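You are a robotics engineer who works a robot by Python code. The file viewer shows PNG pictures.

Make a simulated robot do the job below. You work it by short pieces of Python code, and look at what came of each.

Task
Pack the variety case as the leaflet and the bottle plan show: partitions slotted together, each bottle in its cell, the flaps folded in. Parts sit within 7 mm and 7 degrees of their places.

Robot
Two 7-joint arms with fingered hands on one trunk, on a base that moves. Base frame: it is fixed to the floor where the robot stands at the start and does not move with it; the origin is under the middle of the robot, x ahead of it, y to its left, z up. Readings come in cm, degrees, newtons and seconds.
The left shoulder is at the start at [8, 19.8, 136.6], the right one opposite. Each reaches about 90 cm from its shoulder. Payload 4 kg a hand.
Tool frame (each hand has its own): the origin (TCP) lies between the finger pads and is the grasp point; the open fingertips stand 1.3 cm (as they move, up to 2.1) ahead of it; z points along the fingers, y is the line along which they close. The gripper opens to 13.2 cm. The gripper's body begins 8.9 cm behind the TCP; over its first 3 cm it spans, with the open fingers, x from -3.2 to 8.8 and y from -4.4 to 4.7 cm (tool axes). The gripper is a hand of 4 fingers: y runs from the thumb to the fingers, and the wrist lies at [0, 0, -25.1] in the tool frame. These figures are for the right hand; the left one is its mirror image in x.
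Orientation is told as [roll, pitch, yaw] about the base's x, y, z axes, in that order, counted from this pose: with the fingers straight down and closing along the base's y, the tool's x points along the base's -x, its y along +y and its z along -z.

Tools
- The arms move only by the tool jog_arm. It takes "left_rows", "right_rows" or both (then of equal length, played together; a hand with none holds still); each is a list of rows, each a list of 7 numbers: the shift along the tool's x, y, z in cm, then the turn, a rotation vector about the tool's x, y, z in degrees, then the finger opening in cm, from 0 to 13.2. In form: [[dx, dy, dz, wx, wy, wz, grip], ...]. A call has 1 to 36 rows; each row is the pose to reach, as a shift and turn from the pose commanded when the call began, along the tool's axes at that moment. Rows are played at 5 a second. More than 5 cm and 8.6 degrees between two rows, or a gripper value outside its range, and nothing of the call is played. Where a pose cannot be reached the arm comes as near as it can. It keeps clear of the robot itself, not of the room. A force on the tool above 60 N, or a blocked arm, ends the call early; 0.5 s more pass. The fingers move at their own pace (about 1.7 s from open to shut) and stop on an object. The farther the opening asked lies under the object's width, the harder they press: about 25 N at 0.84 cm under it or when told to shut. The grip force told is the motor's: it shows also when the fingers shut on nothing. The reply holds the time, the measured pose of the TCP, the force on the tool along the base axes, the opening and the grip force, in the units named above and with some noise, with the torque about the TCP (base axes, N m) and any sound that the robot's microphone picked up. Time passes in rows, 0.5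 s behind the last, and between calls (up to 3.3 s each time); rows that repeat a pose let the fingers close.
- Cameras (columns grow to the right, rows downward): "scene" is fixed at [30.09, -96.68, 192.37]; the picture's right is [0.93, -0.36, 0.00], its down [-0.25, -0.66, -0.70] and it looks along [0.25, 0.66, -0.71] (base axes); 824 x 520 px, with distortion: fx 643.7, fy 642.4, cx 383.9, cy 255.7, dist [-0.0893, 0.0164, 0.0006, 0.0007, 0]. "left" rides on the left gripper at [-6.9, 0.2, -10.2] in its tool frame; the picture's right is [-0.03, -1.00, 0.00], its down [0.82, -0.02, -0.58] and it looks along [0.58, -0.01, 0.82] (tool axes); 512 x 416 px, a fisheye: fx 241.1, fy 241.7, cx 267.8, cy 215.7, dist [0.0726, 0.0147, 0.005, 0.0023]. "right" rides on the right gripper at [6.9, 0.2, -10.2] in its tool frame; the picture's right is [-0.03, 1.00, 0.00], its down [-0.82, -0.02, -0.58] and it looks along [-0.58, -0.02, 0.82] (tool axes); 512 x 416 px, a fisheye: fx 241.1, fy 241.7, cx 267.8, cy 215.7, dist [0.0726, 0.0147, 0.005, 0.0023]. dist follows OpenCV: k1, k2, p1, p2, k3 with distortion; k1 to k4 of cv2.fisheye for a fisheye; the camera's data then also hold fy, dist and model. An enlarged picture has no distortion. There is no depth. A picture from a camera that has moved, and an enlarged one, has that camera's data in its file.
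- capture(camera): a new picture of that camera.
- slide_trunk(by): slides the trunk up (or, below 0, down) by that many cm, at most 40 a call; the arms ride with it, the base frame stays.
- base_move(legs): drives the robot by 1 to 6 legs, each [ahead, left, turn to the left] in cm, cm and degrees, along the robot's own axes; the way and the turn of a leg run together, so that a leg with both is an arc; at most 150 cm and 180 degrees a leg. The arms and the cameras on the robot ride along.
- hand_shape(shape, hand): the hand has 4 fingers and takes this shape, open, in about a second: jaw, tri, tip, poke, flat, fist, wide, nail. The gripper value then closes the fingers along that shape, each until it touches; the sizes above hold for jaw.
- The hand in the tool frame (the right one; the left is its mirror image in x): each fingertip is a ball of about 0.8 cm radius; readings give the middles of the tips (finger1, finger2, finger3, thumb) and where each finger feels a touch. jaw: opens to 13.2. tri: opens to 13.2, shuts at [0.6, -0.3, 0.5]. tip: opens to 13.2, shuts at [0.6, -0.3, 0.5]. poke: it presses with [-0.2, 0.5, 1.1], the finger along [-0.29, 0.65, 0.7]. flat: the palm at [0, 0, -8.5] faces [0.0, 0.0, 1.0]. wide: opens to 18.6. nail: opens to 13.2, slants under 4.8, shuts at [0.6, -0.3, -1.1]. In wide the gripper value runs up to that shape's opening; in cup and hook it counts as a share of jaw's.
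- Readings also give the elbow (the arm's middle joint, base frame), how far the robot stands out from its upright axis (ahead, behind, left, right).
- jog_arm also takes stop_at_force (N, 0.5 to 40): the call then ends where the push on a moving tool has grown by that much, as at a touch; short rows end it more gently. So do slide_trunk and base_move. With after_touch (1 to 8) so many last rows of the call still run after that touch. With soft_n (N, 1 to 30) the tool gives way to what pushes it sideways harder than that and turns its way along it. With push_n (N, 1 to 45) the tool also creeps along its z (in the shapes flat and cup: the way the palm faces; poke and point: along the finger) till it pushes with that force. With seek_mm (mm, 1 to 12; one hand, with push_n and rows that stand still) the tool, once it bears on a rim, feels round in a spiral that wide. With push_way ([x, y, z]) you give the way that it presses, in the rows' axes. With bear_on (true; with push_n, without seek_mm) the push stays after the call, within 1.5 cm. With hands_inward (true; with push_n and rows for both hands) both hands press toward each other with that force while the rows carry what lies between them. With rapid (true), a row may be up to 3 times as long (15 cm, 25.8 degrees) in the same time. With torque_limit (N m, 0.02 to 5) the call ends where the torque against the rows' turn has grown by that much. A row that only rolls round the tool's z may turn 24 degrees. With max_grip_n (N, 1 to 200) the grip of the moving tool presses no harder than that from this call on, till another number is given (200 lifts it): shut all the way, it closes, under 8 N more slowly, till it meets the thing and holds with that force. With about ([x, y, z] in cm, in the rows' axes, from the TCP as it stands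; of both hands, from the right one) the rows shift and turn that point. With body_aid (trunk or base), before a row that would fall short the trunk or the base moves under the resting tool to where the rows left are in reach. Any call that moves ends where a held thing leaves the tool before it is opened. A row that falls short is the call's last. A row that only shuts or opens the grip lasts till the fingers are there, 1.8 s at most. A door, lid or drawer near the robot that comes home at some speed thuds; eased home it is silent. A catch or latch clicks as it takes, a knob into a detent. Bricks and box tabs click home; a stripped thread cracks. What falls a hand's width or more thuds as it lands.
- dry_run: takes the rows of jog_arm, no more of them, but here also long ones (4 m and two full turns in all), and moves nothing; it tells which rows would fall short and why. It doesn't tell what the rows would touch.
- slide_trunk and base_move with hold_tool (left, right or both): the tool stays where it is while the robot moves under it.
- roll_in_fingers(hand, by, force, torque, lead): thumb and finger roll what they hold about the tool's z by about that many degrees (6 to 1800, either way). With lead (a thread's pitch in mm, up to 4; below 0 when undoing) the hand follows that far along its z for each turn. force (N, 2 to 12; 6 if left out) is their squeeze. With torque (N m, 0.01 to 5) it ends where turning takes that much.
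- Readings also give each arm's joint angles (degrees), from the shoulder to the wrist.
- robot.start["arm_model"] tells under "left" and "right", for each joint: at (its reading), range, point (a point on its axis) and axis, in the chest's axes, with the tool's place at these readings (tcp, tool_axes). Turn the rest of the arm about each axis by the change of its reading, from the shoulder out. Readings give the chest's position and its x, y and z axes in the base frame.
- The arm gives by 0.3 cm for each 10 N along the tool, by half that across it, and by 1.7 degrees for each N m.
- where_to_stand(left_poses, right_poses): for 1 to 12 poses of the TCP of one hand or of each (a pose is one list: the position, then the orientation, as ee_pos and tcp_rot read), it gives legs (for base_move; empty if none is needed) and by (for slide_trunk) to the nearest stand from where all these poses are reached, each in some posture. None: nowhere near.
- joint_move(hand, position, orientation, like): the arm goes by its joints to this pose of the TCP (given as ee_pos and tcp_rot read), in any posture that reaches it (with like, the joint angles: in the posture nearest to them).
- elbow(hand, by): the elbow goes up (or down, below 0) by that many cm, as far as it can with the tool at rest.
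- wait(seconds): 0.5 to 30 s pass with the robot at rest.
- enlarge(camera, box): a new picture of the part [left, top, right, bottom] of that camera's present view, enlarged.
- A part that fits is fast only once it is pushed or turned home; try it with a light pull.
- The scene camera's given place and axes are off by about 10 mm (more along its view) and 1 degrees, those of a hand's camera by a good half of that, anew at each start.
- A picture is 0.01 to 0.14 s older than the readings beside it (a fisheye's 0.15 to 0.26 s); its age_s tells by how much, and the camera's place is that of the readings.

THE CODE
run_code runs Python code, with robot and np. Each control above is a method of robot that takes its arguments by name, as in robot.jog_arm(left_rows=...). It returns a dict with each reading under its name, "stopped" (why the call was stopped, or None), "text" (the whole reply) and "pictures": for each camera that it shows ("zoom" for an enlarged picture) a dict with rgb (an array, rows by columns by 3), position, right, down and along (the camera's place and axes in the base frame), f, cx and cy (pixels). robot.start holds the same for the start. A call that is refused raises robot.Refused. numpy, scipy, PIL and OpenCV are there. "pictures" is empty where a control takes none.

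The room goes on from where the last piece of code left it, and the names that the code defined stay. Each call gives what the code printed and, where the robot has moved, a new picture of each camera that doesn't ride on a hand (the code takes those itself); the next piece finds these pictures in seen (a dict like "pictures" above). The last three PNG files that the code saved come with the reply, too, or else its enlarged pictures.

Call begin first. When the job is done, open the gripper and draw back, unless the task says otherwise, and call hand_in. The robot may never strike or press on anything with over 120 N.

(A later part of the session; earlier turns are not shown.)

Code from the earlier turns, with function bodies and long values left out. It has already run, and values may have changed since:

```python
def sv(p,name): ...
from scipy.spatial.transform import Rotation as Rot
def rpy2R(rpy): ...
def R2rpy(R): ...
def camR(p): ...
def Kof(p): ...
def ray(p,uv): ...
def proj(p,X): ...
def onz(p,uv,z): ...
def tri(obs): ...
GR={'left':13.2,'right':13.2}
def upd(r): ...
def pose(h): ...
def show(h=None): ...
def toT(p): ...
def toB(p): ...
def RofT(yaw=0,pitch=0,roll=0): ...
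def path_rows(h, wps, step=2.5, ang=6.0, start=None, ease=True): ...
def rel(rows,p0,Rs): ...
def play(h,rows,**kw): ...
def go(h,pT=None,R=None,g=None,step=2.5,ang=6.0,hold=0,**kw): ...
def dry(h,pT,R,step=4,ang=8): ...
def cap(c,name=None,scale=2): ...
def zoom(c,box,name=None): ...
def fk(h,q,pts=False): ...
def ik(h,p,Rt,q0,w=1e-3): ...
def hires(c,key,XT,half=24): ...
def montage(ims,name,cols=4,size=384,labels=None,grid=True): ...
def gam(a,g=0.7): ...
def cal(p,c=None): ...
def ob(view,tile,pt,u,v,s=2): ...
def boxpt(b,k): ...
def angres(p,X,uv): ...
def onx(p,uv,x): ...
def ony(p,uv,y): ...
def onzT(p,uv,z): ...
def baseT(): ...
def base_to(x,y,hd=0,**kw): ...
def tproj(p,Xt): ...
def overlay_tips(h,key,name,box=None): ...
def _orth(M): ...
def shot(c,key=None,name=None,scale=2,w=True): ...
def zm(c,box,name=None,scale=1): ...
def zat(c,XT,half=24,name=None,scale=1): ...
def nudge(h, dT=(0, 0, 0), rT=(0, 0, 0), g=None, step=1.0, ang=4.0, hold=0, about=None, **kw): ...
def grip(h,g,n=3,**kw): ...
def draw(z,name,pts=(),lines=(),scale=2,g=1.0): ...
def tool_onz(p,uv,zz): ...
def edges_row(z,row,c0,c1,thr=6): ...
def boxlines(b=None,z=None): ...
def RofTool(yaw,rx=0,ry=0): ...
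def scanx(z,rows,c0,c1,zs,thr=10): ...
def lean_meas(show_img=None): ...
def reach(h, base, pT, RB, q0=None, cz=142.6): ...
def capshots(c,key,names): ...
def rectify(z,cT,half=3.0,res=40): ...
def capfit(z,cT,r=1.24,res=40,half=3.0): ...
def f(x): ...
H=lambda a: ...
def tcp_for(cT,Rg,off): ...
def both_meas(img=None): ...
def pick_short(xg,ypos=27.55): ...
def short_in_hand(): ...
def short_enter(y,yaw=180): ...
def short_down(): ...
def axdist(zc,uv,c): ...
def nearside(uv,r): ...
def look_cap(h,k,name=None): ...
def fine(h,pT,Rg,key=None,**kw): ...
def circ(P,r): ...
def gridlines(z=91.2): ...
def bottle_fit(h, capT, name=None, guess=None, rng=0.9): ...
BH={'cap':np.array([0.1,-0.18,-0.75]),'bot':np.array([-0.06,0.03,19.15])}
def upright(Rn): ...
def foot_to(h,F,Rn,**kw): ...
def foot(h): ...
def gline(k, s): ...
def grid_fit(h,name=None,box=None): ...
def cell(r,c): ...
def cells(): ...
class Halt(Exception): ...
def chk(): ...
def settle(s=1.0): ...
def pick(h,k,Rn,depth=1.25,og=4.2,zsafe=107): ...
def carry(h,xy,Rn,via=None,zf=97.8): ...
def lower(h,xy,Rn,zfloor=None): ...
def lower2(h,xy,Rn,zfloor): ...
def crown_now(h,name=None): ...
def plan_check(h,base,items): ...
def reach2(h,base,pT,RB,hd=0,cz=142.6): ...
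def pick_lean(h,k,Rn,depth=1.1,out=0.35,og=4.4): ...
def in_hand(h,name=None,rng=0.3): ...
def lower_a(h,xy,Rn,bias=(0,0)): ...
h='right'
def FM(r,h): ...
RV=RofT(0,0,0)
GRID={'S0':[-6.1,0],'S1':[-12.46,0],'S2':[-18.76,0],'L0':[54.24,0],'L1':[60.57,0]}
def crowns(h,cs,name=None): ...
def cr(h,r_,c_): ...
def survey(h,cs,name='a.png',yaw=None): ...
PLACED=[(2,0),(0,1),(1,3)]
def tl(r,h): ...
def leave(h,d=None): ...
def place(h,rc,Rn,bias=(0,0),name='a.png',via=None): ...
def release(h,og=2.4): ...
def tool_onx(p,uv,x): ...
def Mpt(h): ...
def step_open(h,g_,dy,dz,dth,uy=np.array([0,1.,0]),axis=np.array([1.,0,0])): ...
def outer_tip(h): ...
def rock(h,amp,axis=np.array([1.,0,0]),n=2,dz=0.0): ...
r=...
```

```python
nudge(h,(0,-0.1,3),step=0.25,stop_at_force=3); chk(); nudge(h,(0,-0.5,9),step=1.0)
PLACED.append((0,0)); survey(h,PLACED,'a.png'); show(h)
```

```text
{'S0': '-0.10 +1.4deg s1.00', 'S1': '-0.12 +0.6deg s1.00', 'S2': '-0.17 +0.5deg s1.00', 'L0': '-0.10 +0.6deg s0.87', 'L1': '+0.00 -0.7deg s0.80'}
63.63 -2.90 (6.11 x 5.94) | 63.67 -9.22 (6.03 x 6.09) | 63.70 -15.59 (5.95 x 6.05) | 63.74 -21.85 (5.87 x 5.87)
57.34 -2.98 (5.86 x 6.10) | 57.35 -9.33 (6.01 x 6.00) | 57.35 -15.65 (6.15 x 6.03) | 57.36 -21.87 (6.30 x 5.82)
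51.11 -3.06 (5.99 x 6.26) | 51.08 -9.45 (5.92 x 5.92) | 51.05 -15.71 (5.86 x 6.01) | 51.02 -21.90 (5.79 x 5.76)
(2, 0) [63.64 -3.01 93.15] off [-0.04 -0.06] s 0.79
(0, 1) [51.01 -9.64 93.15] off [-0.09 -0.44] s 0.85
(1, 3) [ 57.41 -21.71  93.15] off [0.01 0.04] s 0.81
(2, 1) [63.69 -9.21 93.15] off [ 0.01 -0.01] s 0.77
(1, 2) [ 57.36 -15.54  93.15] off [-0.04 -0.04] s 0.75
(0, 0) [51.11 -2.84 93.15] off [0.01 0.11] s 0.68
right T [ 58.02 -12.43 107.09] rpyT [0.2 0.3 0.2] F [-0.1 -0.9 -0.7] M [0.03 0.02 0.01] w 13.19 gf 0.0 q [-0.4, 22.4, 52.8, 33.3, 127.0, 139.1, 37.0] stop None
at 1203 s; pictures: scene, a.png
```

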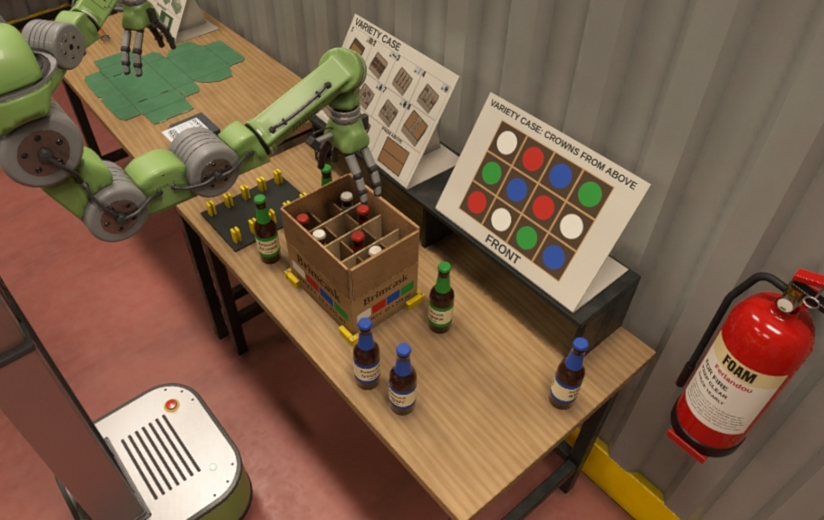

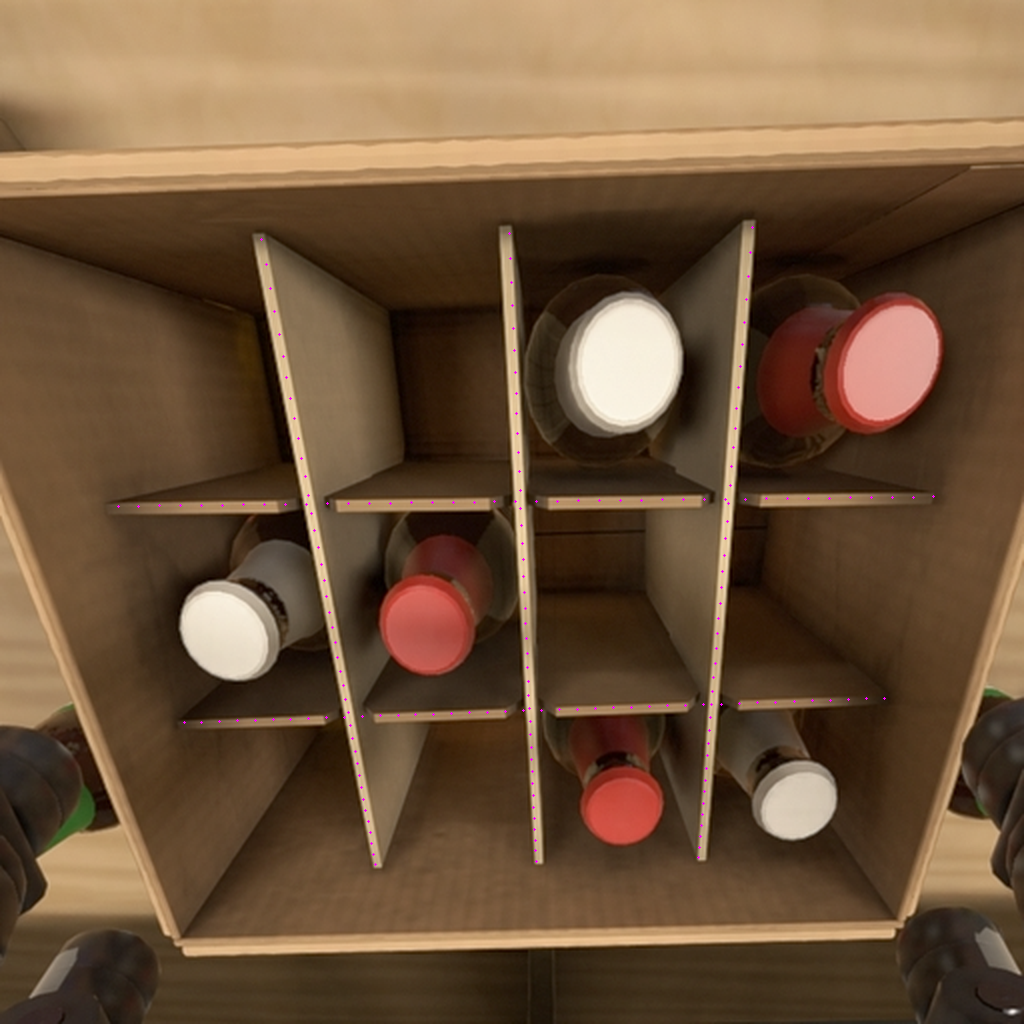

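```python
def push_y(h,x,y_face,y_goal,Rp=RofT(0,0,-7)):
    # +y fingertip pair pushes a short partition toward +y; y_face, y_goal: its near face now / wanted
    off=toT(Rp@np.array([0,7.4,0.5])); y0=y_face-0.8-0.9
    go(h,np.array([x,y0,99.5])-off,Rp,g=13.2,step=1.2); chk(); settle(0.6)
    fine(h,np.array([x,y0,96.8])-off,Rp,step=0.5,stop_at_force=3); chk()
    fine(h,np.array([x,y0,93.0])-off,Rp,step=0.3,stop_at_force=3); chk()
    fine(h,np.array([x,y0,90.4])-off,Rp,step=0.2,stop_at_force=3); chk()
    for i in range(4):
        shot(h); ty=outer_tip(h)[1]; d=(y_goal-0.72)-ty
        if d<0.05: break
        r=nudge(h,(0,min(d,0.6),0),step=0.08,hold=3); print('tip',round(ty+min(d,0.6),2),FM(r,h))
        if abs(FM(r,h)[0][1])>4: break
    nudge(h,(0,-0.8,0),step=0.15); nudge(h,(0,0,7),step=0.5,stop_at_force=3); chk()
base_to(-3.5,-3); settle(1.5)
push_y(h,51.05,-12.70,-12.40)
push_y(h,51.05,-19.02,-18.75)
survey(h,PLACED,'a.png'); show(h)
```

```text
base (array([-3.69, -3.67]), np.float64(-0.00882678250012603))
tip -13.85 (array([ 0.03, -0.13,  0.15]), array([-0.02, -0.03, -0.02]), None)
tip -13.12 (array([ 0.4 , -0.83,  0.41]), array([0.02, 0.  , 0.04]), [[1.7, 8.1, 0.4], None, None, [1.86, -5.5, -3.27]])
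tip -20.04 (array([ 0.  , -0.33,  0.11]), array([-0.01,  0.  ,  0.  ]), None)
tip -19.47 (array([-0.24,  0.02,  0.12]), array([0.  , 0.03, 0.01]), None)
tip -19.47 (array([ 0.11,  0.  , -0.1 ]), array([ 0.03, -0.01, -0.03]), None)
{'S0': '+0.15 +0.3deg s1.00', 'S1': '+0.10 +0.2deg s1.00', 'S2': '-0.02 -1.3deg s1.00', 'L0': '-0.05 +0.5deg s0.85', 'L1': '+0.08 -0.8deg s0.80'}
63.65 -2.84 (6.05 x 5.82) | 63.70 -9.07 (5.96 x 6.05) | 63.75 -15.52 (5.87 x 6.26) | 63.79 -21.87 (5.78 x 5.83)
57.38 -2.85 (5.89 x 5.85) | 57.40 -9.09 (6.03 x 6.03) | 57.42 -15.46 (6.18 x 6.11) | 57.44 -21.80 (6.32 x 5.97)
51.13 -2.87 (6.02 x 5.88) | 51.10 -9.12 (5.97 x 6.01) | 51.08 -15.40 (5.91 x 5.95) | 51.05 -21.73 (5.86 x 6.11)
(2, 0) [63.62 -2.99 93.15] off [-0.06 -0.04] s 0.77
(0, 1) [51.04 -9.51 93.15] off [-0.06 -0.31] s 0.85
(1, 3) [ 57.44 -21.64  93.15] off [0.04 0.11] s 0.80
(2, 1) [63.69 -9.19 93.15] off [0.01 0.01] s 0.74
(1, 2) [ 57.39 -15.51  93.15] off [-0.01 -0.01] s 0.74
(0, 0) [51.16 -2.84 93.15] off [0.06 0.11] s 0.68
right T [ 58.   -12.38 107.05] rpyT [ 0.2  0.  -0. ] F [-0.2  0.4  0.6] M [-0.01  0.01 -0.02] w 13.16 gf 0.1 q [-10.8, 26.3, 44.9, 37.8, 126.5, 139.7, 47.3] stop None
at 1258 s; pictures: scene, a.png
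```

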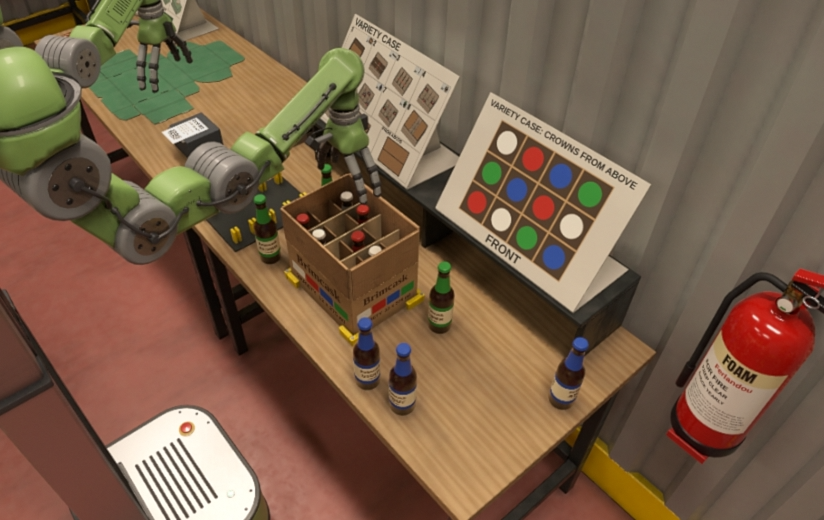

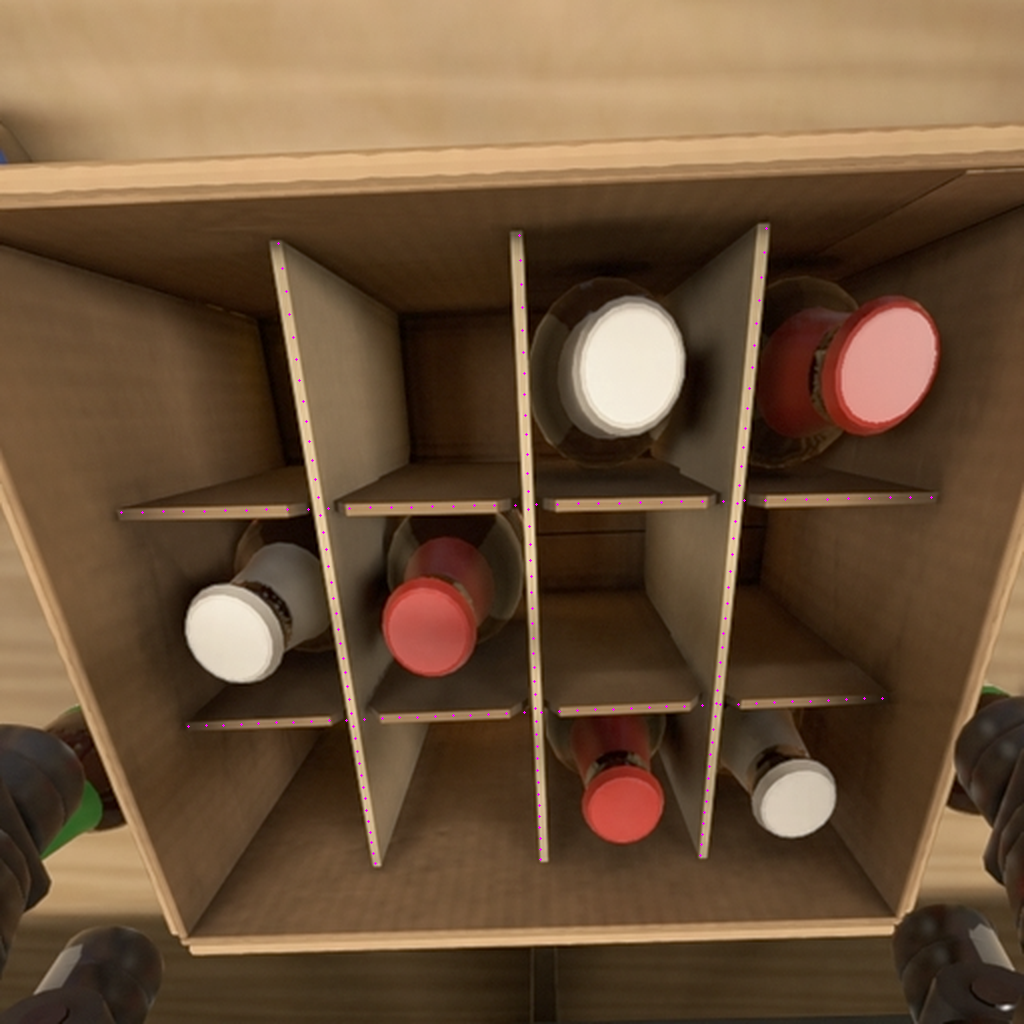

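```python
go(h,[52,-40,112],RV,g=4.2,step=2.0); chk()
base_to(11,-35); chk(); settle(1.5); show(h)
go(h,[72.33,-66.24,108],RV,step=2.0); chk()
pick(h,'B3',RV)
in_hand(h,'a.png',rng=0.5); print(foot(h))
def hoist(h,zf=98.2):
    P,Rt=pose(h); F=toT(P+Rt@BH['bot']); go(h,toT(P)+[0,0,zf-F[2]],None,step=1.5); chk(); settle(0.5)
hoist(h)
go(h,[66,-60,toT(pose(h)[0])[2]],None,step=1.5)
base_to(9,-12); chk(); settle(1.5); show(h)
```

```text
base (array([ 10.87, -35.46]), np.float64(-0.1483567685915652))
right T [ 66.21 -72.38 112.03] rpyT [ 0.2 -0.4 -0.2] F [0.6 0.3 0.3] M [ 0.03 -0.02 -0.01] w 4.25 gf 0.0 q [20.0, 13.5, 69.4, 30.7, 119.5, 148.8, 9.3] stop None
B3 cap [ 72.22 -66.43  92.63] score 0.75 tcp [ 72.28 -66.28 100.92] [ 0.02 -0.    0.32]
crown in tool [ 0.02 -0.05 -0.73]
17.6 [[1.77, 0.56, 0.41], [-1.83, 0.42, 0.5], [-1.75, -0.74, 0.39], [1.88, -0.38, 0.54]]
weight [0.17, -0.04, -4.48]
in hand: crown [ 0.05 -0.11 -0.73] s 0.50 foot [-0.13 -0.14 19.17] s 0.84 lean [ 0.07 -0.05]
(array([ 72.21, -66.58,  74.07]), array([ 72.14, -66.53,  93.97]))
base (array([  9.01, -11.77]), np.float64(0.10528768781788145))
right T [ 64.34 -36.43 117.44] rpyT [0.1 0.  0.5] F [-0.3 -1.3 -5. ] M [-0.01  0.03 -0.04] w 0.02 gf 24.9 q [5.9, 8.2, 88.9, 19.4, 111.6, 157.6, 15.3] stop None
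at 1293 s; pictures: scene, a.png
```

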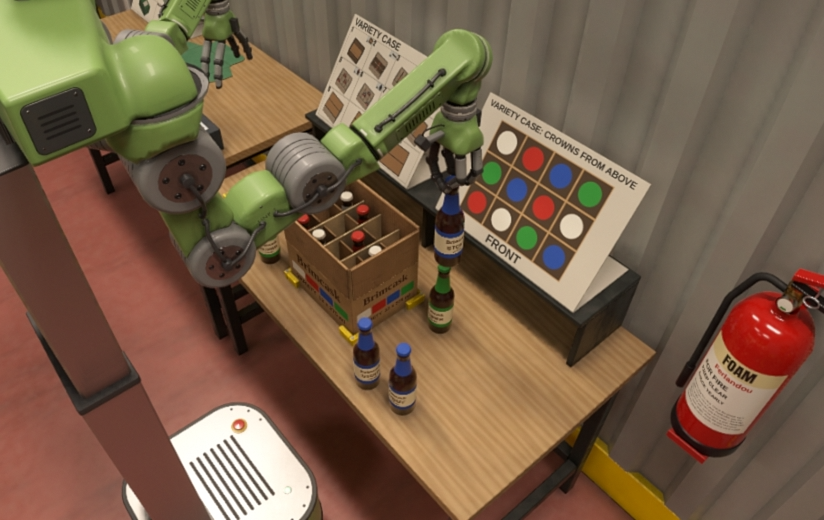

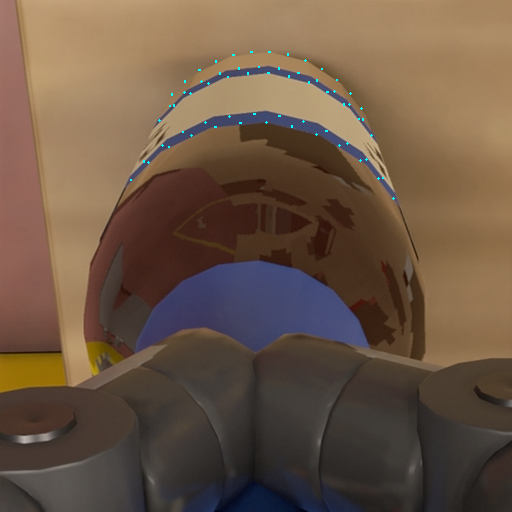

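```python
place(h,(2,2),RV,bias=(-0.3,0))
release(h); p=shot(h,'x','b.png')
```

```text
cell (2, 2) [ 63.75 -15.52] [5.87 6.26]
right T [ 63.65 -15.39 117.07] rpyT [ 0.1  0.  -0. ] F [-0.2 -0.3 -3.9] M [ 0.01 -0.    0.02] w 0.02 gf 25.1 q [-19.1, 14.0, 81.4, 20.6, 112.9, 156.2, 42.1] stop None
in hand: crown [ 0.14 -0.1  -0.73] s 0.51 foot [-0.16 -0.36 19.17] s 0.81 lean [ 0.3  -0.24]
at mouth (array([ 63.67, -15.51,  92.08]), array([ 63.65, -15.56, 111.98]))
in hand: crown [ 0.13 -0.06 -0.73] s 0.48 foot [-0.18 -0.21 19.17] s 0.83 lean [0.04 0.16]
(array([ 63.7 , -15.36,  92.08]), array([ 63.66, -15.52, 111.98]))
right T [ 63.99 -15.51  93.58] rpyT [ 0.4  1.1 -0.1] F [ 0.1 -0.  -4.2] M [ 0.02 -0.05  0.03] w 0.02 gf 24.7 q [-18.5, 11.8, 45.0, 36.5, 142.4, 115.3, 70.3] stop None
STOPPED: stopped in row 15 (right hand): the force on the tool changed by as much as was asked; the commanded pose now lies on the row's line, as far along as the tool got
down: force [-0.31  0.32 -0.69] moment [-0.01 -0.03 -0.01] foot/crown (array([ 63.83, -15.66,  73.28]), array([ 63.91, -15.65,  93.18]))
right T [ 64.   -15.68  92.33] rpyT [ 0.4  1.1 -0.1] F [ 0.2  0.2 -0.7] M [ 0.01 -0.03  0.01] w 0.02 gf 25.0 q [-18.4, 12.7, 42.7, 36.4, 143.6, 113.0, 71.4] stop None
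open y [1.94, 2.05, -2.0, -1.99] x [1.76, -1.82, -1.69, 1.89] touch [] F [0.0, -0.1, -0.1] gf 0.2 crown [-0.21 -0.04  0.  ]
at 1340 s; pictures: scene, a.png, b.png
```

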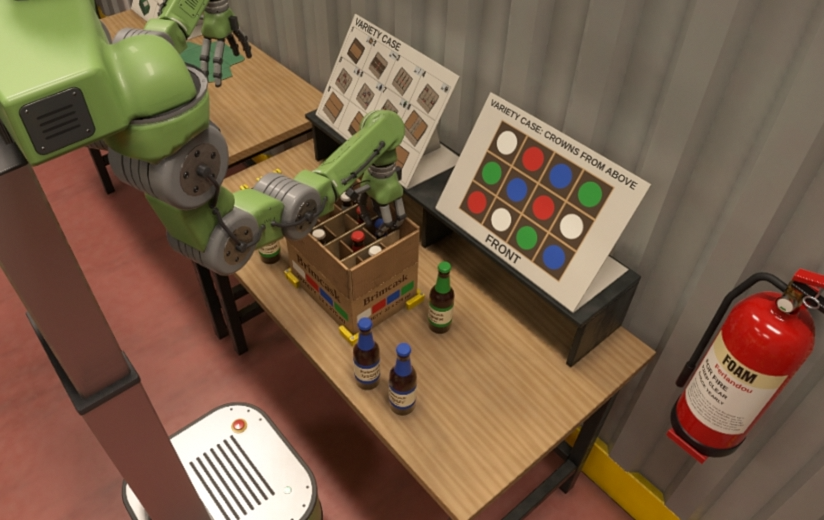

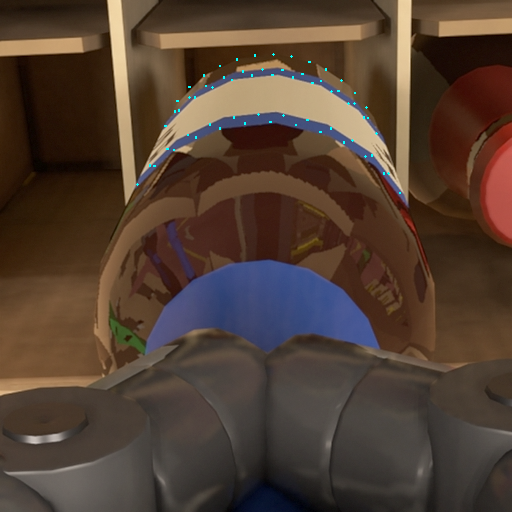

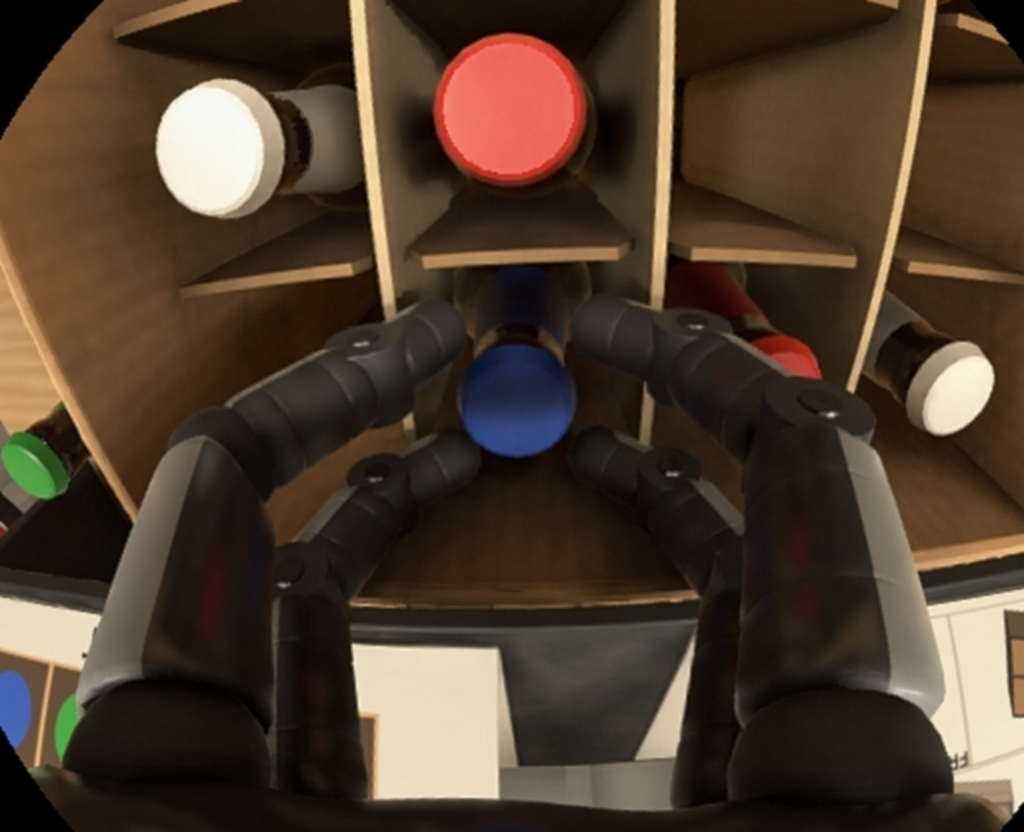

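```python
leave(h); PLACED.append((2,2))
survey(h,PLACED,None)
go(h,[64,-24,110],RV,g=4.2,step=2.0); chk()
base_to(-10,-18); chk(); settle(1.5); show(h)
go(h,[45.23,-45.54,108],RV,step=2.0); chk()
pick(h,'B1',RV)
in_hand(h,'a.png',rng=0.5); print(foot(h))
hoist(h)
base_to(-1,-3); chk(); settle(1.5); show(h)
```

```text
{'S0': '+0.03 +0.3deg s1.00', 'S1': '-0.02 +0.5deg s1.00', 'S2': '-0.15 -1.4deg s1.00', 'L0': '-0.07 +0.4deg s0.86', 'L1': '+0.00 -0.8deg s0.80'}
63.62 -2.90 (6.13 x 5.94) | 63.66 -9.18 (6.04 x 6.01) | 63.71 -15.64 (5.94 x 6.31) | 63.75 -21.94 (5.85 x 5.68)
57.32 -2.92 (5.86 x 5.97) | 57.35 -9.22 (5.99 x 6.03) | 57.38 -15.59 (6.12 x 6.11) | 57.40 -21.86 (6.25 x 5.84)
51.11 -2.93 (5.97 x 6.01) | 51.09 -9.26 (5.93 x 6.05) | 51.07 -15.54 (5.90 x 5.90) | 51.05 -21.78 (5.86 x 6.00)
(2, 0) [63.64 -3.11 93.15] off [-0.04 -0.16] s 0.78
(0, 1) [51.01 -9.59 93.15] off [-0.09 -0.39] s 0.85
(1, 3) [ 57.44 -21.79  93.15] off [ 0.04 -0.04] s 0.81
(2, 1) [63.69 -9.29 93.15] off [ 0.01 -0.09] s 0.76
(1, 2) [ 57.39 -15.61  93.15] off [-0.01 -0.11] s 0.75
(0, 0) [51.16 -2.94 93.15] off [0.06 0.01] s 0.67
(2, 2) [ 63.89 -15.74  93.15] off [ 0.21 -0.24] s 0.76
base (array([-10.12, -18.08]), np.float64(-0.23352933634120987))
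right T [ 45.09 -30.24 110.09] rpyT [-0.1 -0.2 -0.3] F [-0.1 -0.1 -0.3] M [-0.    0.02  0.02] w 4.22 gf 0.0 q [-9.3, 2.6, 78.2, 30.8, 122.2, 144.9, 41.7] stop None
B1 cap [ 45.19 -45.48  92.63] score 0.72 tcp [ 45.17 -45.45 101.04] [ 0.16  0.24 -0.31]
crown in tool [ 0.   -0.07 -0.76]
22.6 [[1.76, 0.56, 0.29], [-1.8, 0.57, 0.42], [-1.81, -0.45, 0.27], [1.88, -0.4, 0.41]]
weight [-0.13, 0.04, -4.64]
in hand: crown [ 0.07  0.02 -0.76] s 0.58 foot [ 0.04  0.08 19.14] s 0.85 lean [ 0.02 -0.02]
(array([ 45.15, -45.48,  74.26]), array([ 45.13, -45.46,  94.16]))
base (array([-0.82, -2.77]), np.float64(0.009291113064978873))
right T [ 54.11 -30.54 117.29] rpyT [-0.2 -0.1 -0.1] F [ 0.1 -0.8 -4.4] M [ 0.02 -0.01  0.  ] w 0.04 gf 25.4 q [9.3, 8.5, 90.3, 16.5, 114.9, 153.8, 15.6] stop None
at 1381 s; pictures: scene, a.png
```

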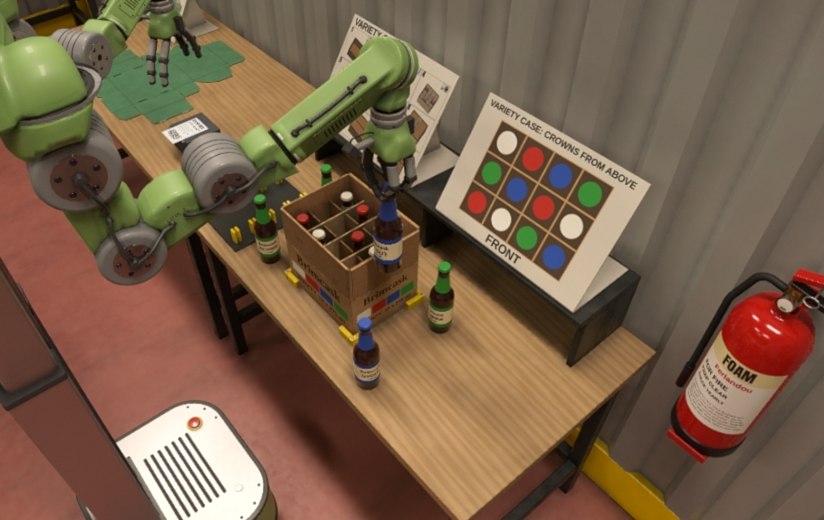

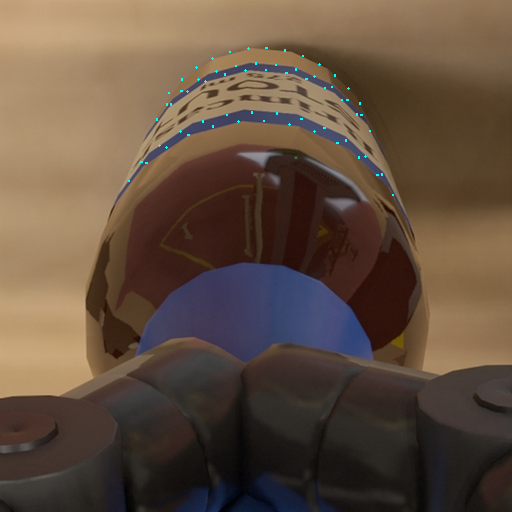

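```python
for k in ['S0','S1','S2']: GRID[k][0]+=0.06
for k in ['L0','L1']: GRID[k][0]+=0.03
place(h,(1,1),RV)
release(h); p=shot(h,'x','b.png')
```

```text
cell (1, 1) [57.38 -9.16] [5.99 6.03]
right T [ 57.36  -9.19 116.96] rpyT [ 0.1 -0.2  0.1] F [-0.7 -0.4 -5.4] M [-0.   -0.01 -0.02] w 0.04 gf 25.3 q [-15.2, 22.2, 72.2, 20.7, 115.8, 152.8, 40.9] stop None
in hand: crown [ 0.1   0.06 -0.76] s 0.55 foot [ 0.08  0.07 19.14] s 0.81 lean [0.09 0.05]
at mouth (array([57.39, -9.26, 92.08]), array([ 57.41,  -9.25, 111.98]))
in hand: crown [ 0.12  0.02 -0.76] s 0.54 foot [ 0.05  0.07 19.14] s 0.82 lean [0.02 0.02]
(array([57.42, -9.26, 92.08]), array([ 57.4 ,  -9.29, 111.98]))
right T [57.44 -9.08 93.68] rpyT [-0.1  0.1  0.1] F [-0.4 -0.6 -4.7] M [-0.05  0.02  0.03] w 0.04 gf 24.9 q [-15.1, 20.3, 34.4, 38.5, 142.4, 114.0, 67.4] stop None
STOPPED: stopped in row 16 (right hand): the force on the tool changed by as much as was asked; the commanded pose now lies on the row's line, as far along as the tool got
down: force [-0.37 -0.08 -1.27] moment [ 0.02 -0.01  0.02] foot/crown (array([57.23, -8.98, 73.27]), array([57.21, -9.  , 93.17]))
right T [57.34 -8.96 92.4 ] rpyT [-0.1  0.1  0.1] F [-0.9 -0.1 -1.7] M [0.   0.   0.02] w 0.04 gf 25.2 q [-15.2, 21.3, 32.0, 38.1, 143.8, 111.3, 68.9] stop None
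open y [2.03, 1.93, -1.97, -2.01] x [1.81, -1.81, -1.81, 1.83] touch [] F [0.1, 0.1, 0.0] gf 0.0 crown [-0.24  0.04  0.  ]
at 1428 s; pictures: scene, a.png, b.png
```

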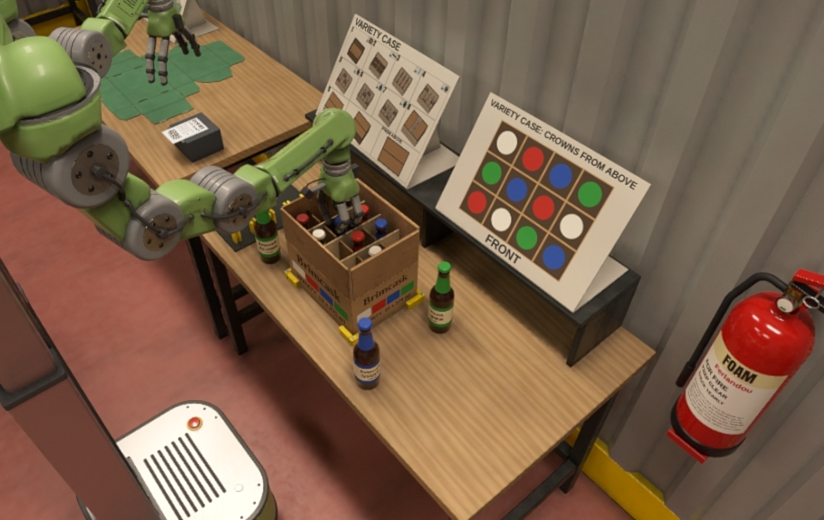

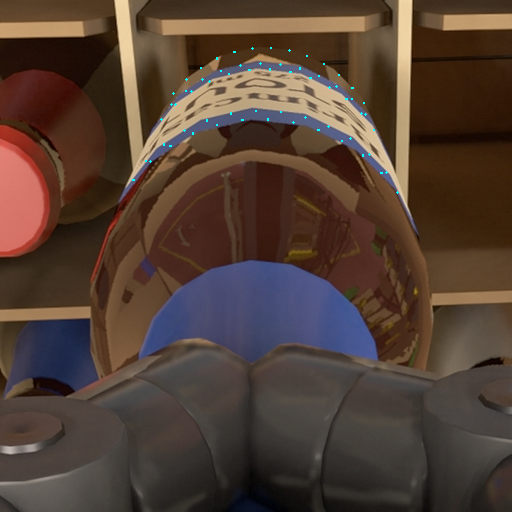

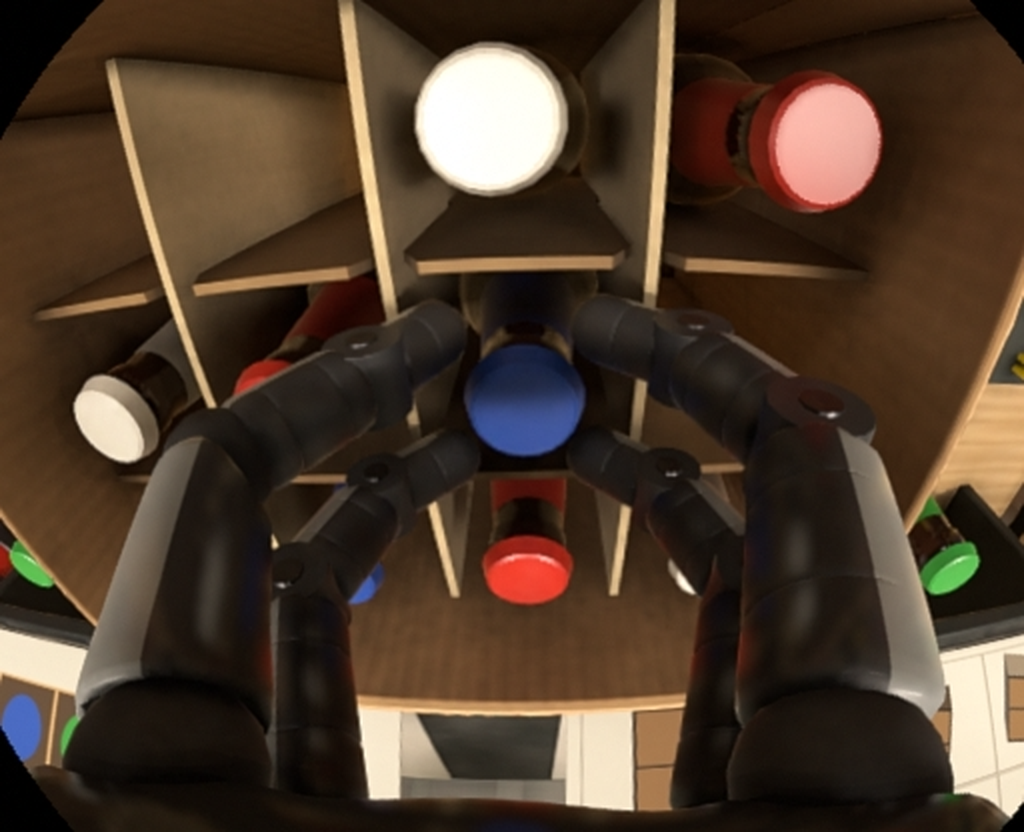

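```python
leave(h); PLACED.append((1,1))
survey(h,PLACED,'a.png')
b_,_=baseT()
go(h,[b_[0]+50,b_[1]-45,112],RofT(50,0,0),g=6,step=2.5); chk(); show()
p=shot('right','x','b.png')
```

```text
{'S0': '+0.08 -0.6deg s1.00', 'S1': '+0.03 +0.5deg s1.00', 'S2': '-0.10 -1.3deg s1.00', 'L0': '-0.17 +0.1deg s0.88', 'L1': '-0.05 -0.7deg s0.83'}
63.60 -2.93 (6.16 x 5.99) | 63.64 -9.18 (6.08 x 5.91) | 63.68 -15.58 (6.00 x 6.30) | 63.72 -21.90 (5.92 x 5.75)
57.24 -2.89 (5.97 x 5.92) | 57.27 -9.17 (6.06 x 6.03) | 57.30 -15.54 (6.15 x 6.11) | 57.34 -21.84 (6.24 x 5.89)
51.04 -2.86 (5.83 x 5.86) | 51.03 -9.16 (5.82 x 6.15) | 51.02 -15.49 (5.81 x 5.91) | 51.02 -21.77 (5.80 x 6.03)
(2, 0) [63.57 -3.06 93.15] off [-0.11 -0.11] s 0.79
(0, 1) [50.94 -9.59 93.15] off [-0.16 -0.39] s 0.85
(1, 3) [ 57.36 -21.71  93.15] off [-0.04  0.04] s 0.81
(2, 1) [63.62 -9.24 93.15] off [-0.06 -0.04] s 0.76
(1, 2) [ 57.34 -15.59  93.15] off [-0.06 -0.09] s 0.75
(0, 0) [51.09 -2.91 93.15] off [-0.01  0.04] s 0.70
(2, 2) [ 63.82 -15.69  93.15] off [ 0.14 -0.19] s 0.76
(1, 1) [57.26 -9.11 93.15] off [-0.14  0.09] s 0.79
left T [ 47.27  44.57 113.89] rpyT [  0.2  -0.1 120.1] F [-1.  -0.8 -0.6] M [ 0.02 -0.03 -0.01] w 13.17 gf 0.1 q [34.7, 10.1, 87.3, 11.8, 125.5, 140.7, -59.1] stop None
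right T [ 49.14 -47.98 111.77] rpyT [ 0.2 -0.1 49.9] F [-1.1 -0.9  0.4] M [ 0.01 -0.01 -0.02] w 5.96 gf 0.1 q [30.8, 8.4, 84.4, 15.2, 127.5, 138.3, -43.4] stop None
at 1442 s; pictures: scene, a.png, b.png
```

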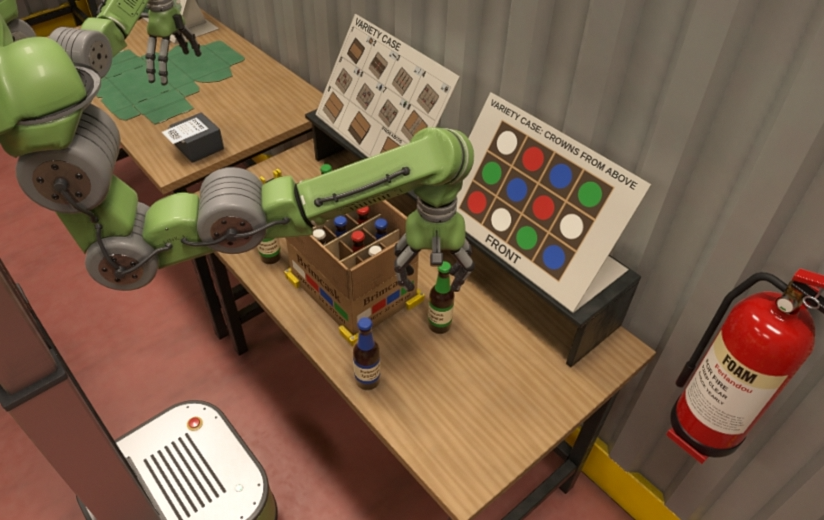

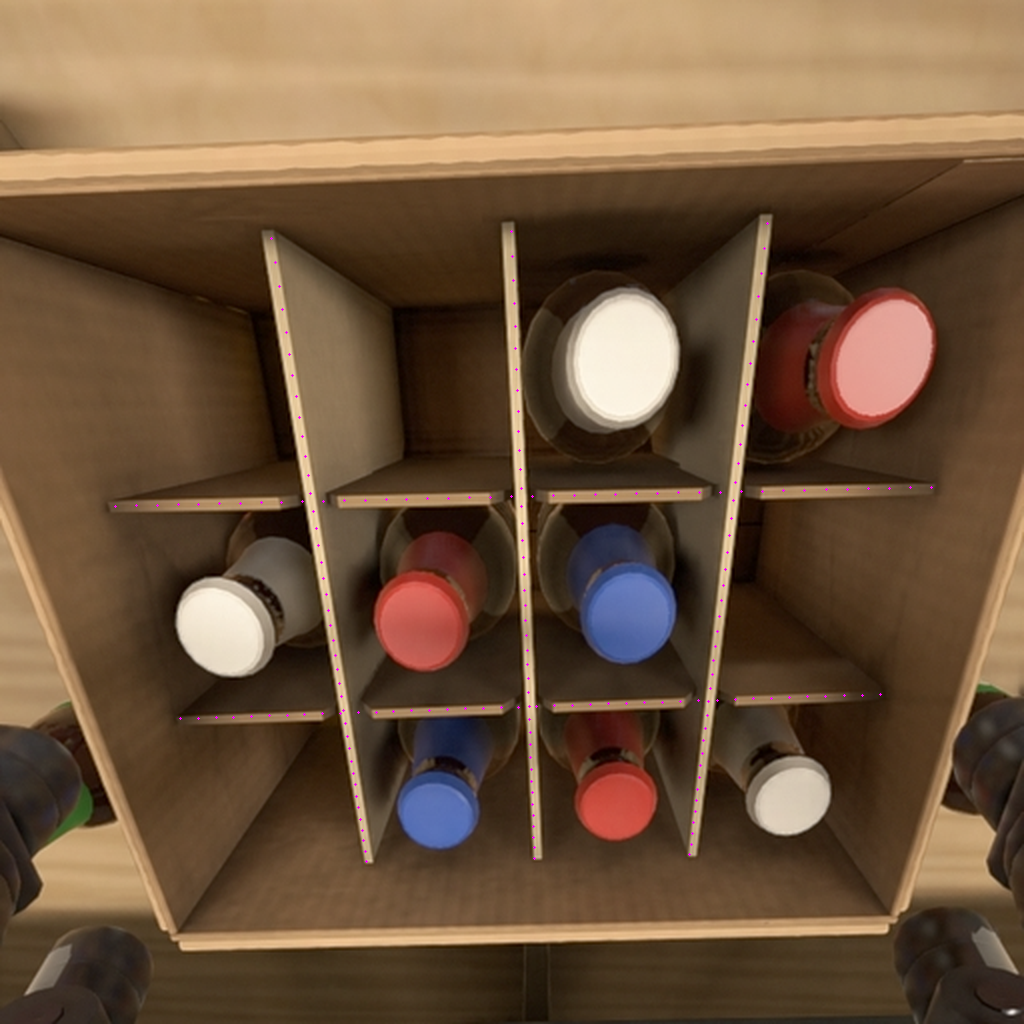

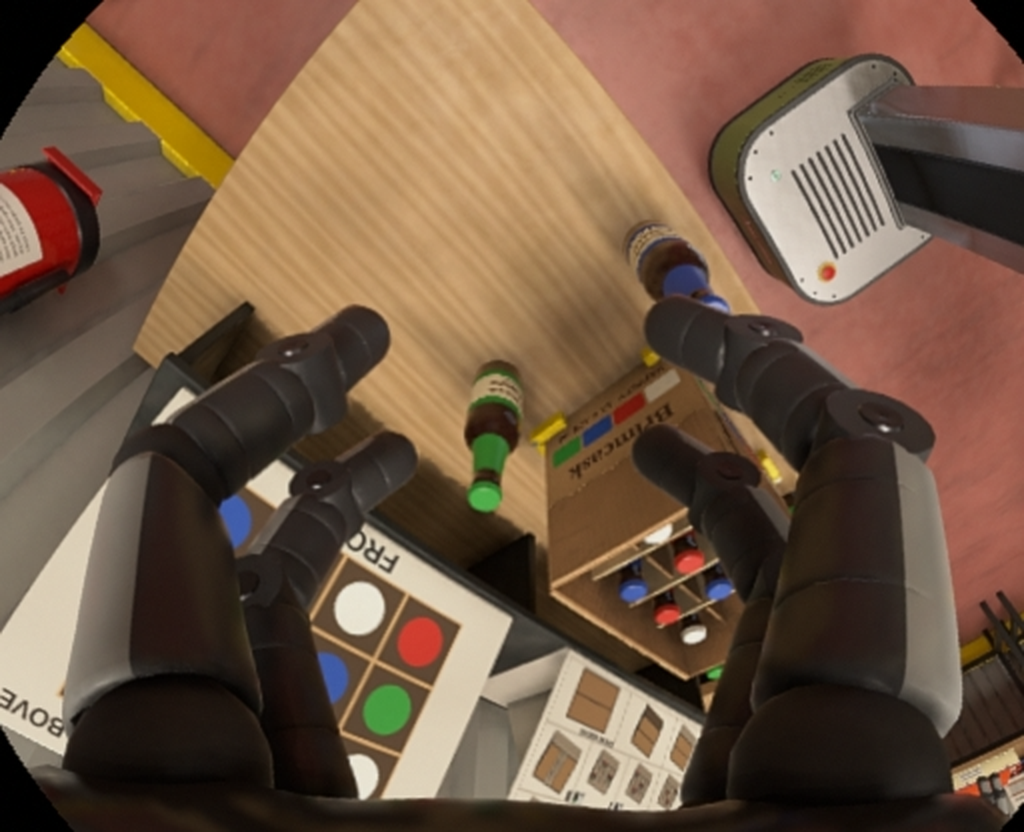

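```python
GRID_R={k:list(v) for k,v in GRID.items()}
h='left'; RVL=RofT(180,0,0); RlL=RofT(180,0,21); print(toT(RlL[:,2]),toT(RlL[:,1]))
base_to(-1,-31.7); chk(); settle(1.0)
go(h,[56,-5,112],RVL,step=2.5); chk()
survey(h,PLACED,'a.png'); show()
```

```text
[-0.   -0.36 -0.93] [-0.   -0.93  0.36]
base (array([ -1.  , -31.37]), np.float64(0.19586776510588422))
{'S0': '+0.08 -0.8deg s1.00', 'S1': '+0.05 +0.3deg s1.00', 'S2': '-0.05 -1.4deg s1.00', 'L0': '+0.00 +0.4deg s0.85', 'L1': '+0.10 -0.6deg s0.82'}
63.69 -2.94 (5.99 x 6.01) | 63.72 -9.18 (5.92 x 5.88) | 63.75 -15.56 (5.86 x 6.27) | 63.78 -21.89 (5.79 x 5.78)
57.43 -2.89 (5.92 x 5.92) | 57.44 -9.16 (6.03 x 6.00) | 57.46 -15.50 (6.13 x 6.08) | 57.47 -21.81 (6.24 x 5.94)
51.14 -2.85 (6.05 x 5.84) | 51.12 -9.13 (6.01 x 6.13) | 51.11 -15.44 (5.97 x 5.89) | 51.09 -21.73 (5.93 x 6.10)
(2, 0) [63.69 -3.11 92.85] off [ 0.01 -0.16] s 0.76
(0, 1) [51.14 -9.56 92.85] off [ 0.04 -0.36] s 0.83
(1, 3) [ 57.54 -21.66  92.85] off [0.14 0.09] s 0.80
(2, 1) [63.74 -9.26 92.85] off [ 0.06 -0.06] s 0.72
(1, 2) [ 57.51 -15.54  92.85] off [ 0.11 -0.04] s 0.76
(0, 0) [51.29 -2.91 92.85] off [0.19 0.04] s 0.68
(2, 2) [ 63.94 -15.66  92.85] off [ 0.26 -0.16] s 0.76
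(1, 1) [57.41 -9.11 92.85] off [0.01 0.09] s 0.76
left T [ 58.04 -12.41 107.13] rpyT [   0.4    0.  -179.6] F [-0.1  0.4  0.4] M [ 0.   -0.02 -0.03] w 13.17 gf 0.1 q [-0.3, 14.4, 56.3, 40.4, 123.6, 143.8, 33.8] stop None
right T [ 49.41 -76.73 111.87] rpyT [ 0.1  0.  50.2] F [-0.5 -0.  -0.8] M [-0.   -0.01 -0.04] w 5.96 gf 0.0 q [30.9, 8.4, 84.4, 15.2, 127.5, 138.3, -43.4] stop None
at 1452 s; pictures: scene, a.png
```

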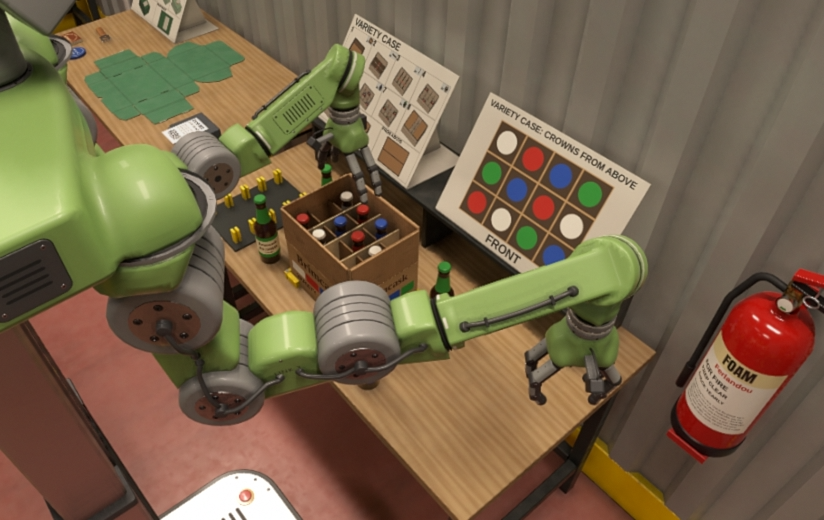

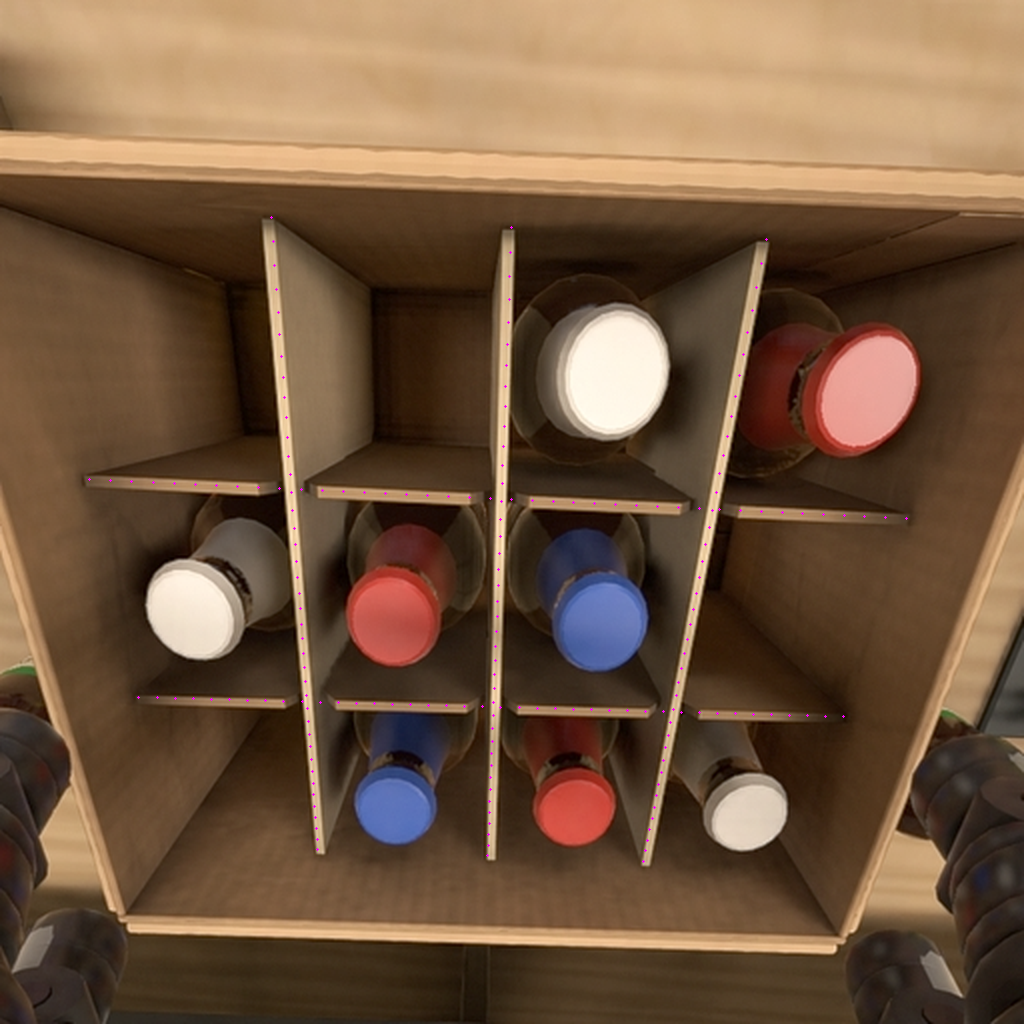

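```python
go(h,[56,-16,110],RVL,g=4.4,step=2.0); chk()
base_to(-11.2,-45.9); chk(); settle(1.5); show()
go(h,[43.4,-33,108],RlL,step=2.0,ang=4); chk()
pick_lean(h,'B2',RlL,depth=1.15,out=0.12)
r=nudge(h,(0,0,1.5),step=0.25,hold=4); print('weight',*tl(r,h)); chk()
in_hand(h,'a.png',rng=0.45); print(foot(h))
```

```text
base (array([-11.73, -45.98]), np.float64(-0.0577664188824798))
left T [ 45.53 -30.18 110.  ] rpyT [ -0.2   0.  179.8] F [-0.5 -0.  -0.7] M [-0.02  0.02 -0.02] w 4.35 gf 0.0 q [-4.9, 9.3, 66.1, 38.9, 116.6, 151.6, 31.3] stop None
right T [ 38.67 -90.68 111.82] rpyT [ 0.2 -0.1 49.9] F [-0.4 -0.4  0. ] M [-0.01  0.01  0.01] w 5.96 gf 0.1 q [30.9, 8.3, 84.5, 15.3, 127.5, 138.3, -43.5] stop None
B2 cap [ 43.49 -35.85  92.35] score 0.72 tcp [ 43.46 -33.93 100.74] [  20.91    0.04 -179.72]
crown in tool [-0.08  0.3  -0.61]
1.0 (np.float32(0.5581231), array([-0.06, -0.11,  0.  ]))
0.1 [[-1.77, 0.49, 0.27], [1.83, 0.57, 0.26], [1.74, -0.53, 0.17], [-1.89, -0.67, 0.37]] None [0.25, -0.05, 0.04]
shut (np.float32(0.4929765), array([-0.26, -0.09,  0.  ]))
weight y [0.45, 0.43, -0.43, -0.52] x [-1.84, 1.76, 1.81, -1.94] touch [] F [0.1, 0.2, -4.7] gf 24.5
in hand: crown [-0.37  0.36 -0.59] s 0.51 foot [-0.1  -6.38 18.14] s 0.30 lean [ 0.22 -0.37]
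(array([ 43.27, -36.25,  74.04]), array([ 43.05, -35.87,  93.94]))
at 1476 s; pictures: scene, c.png, a.png
```

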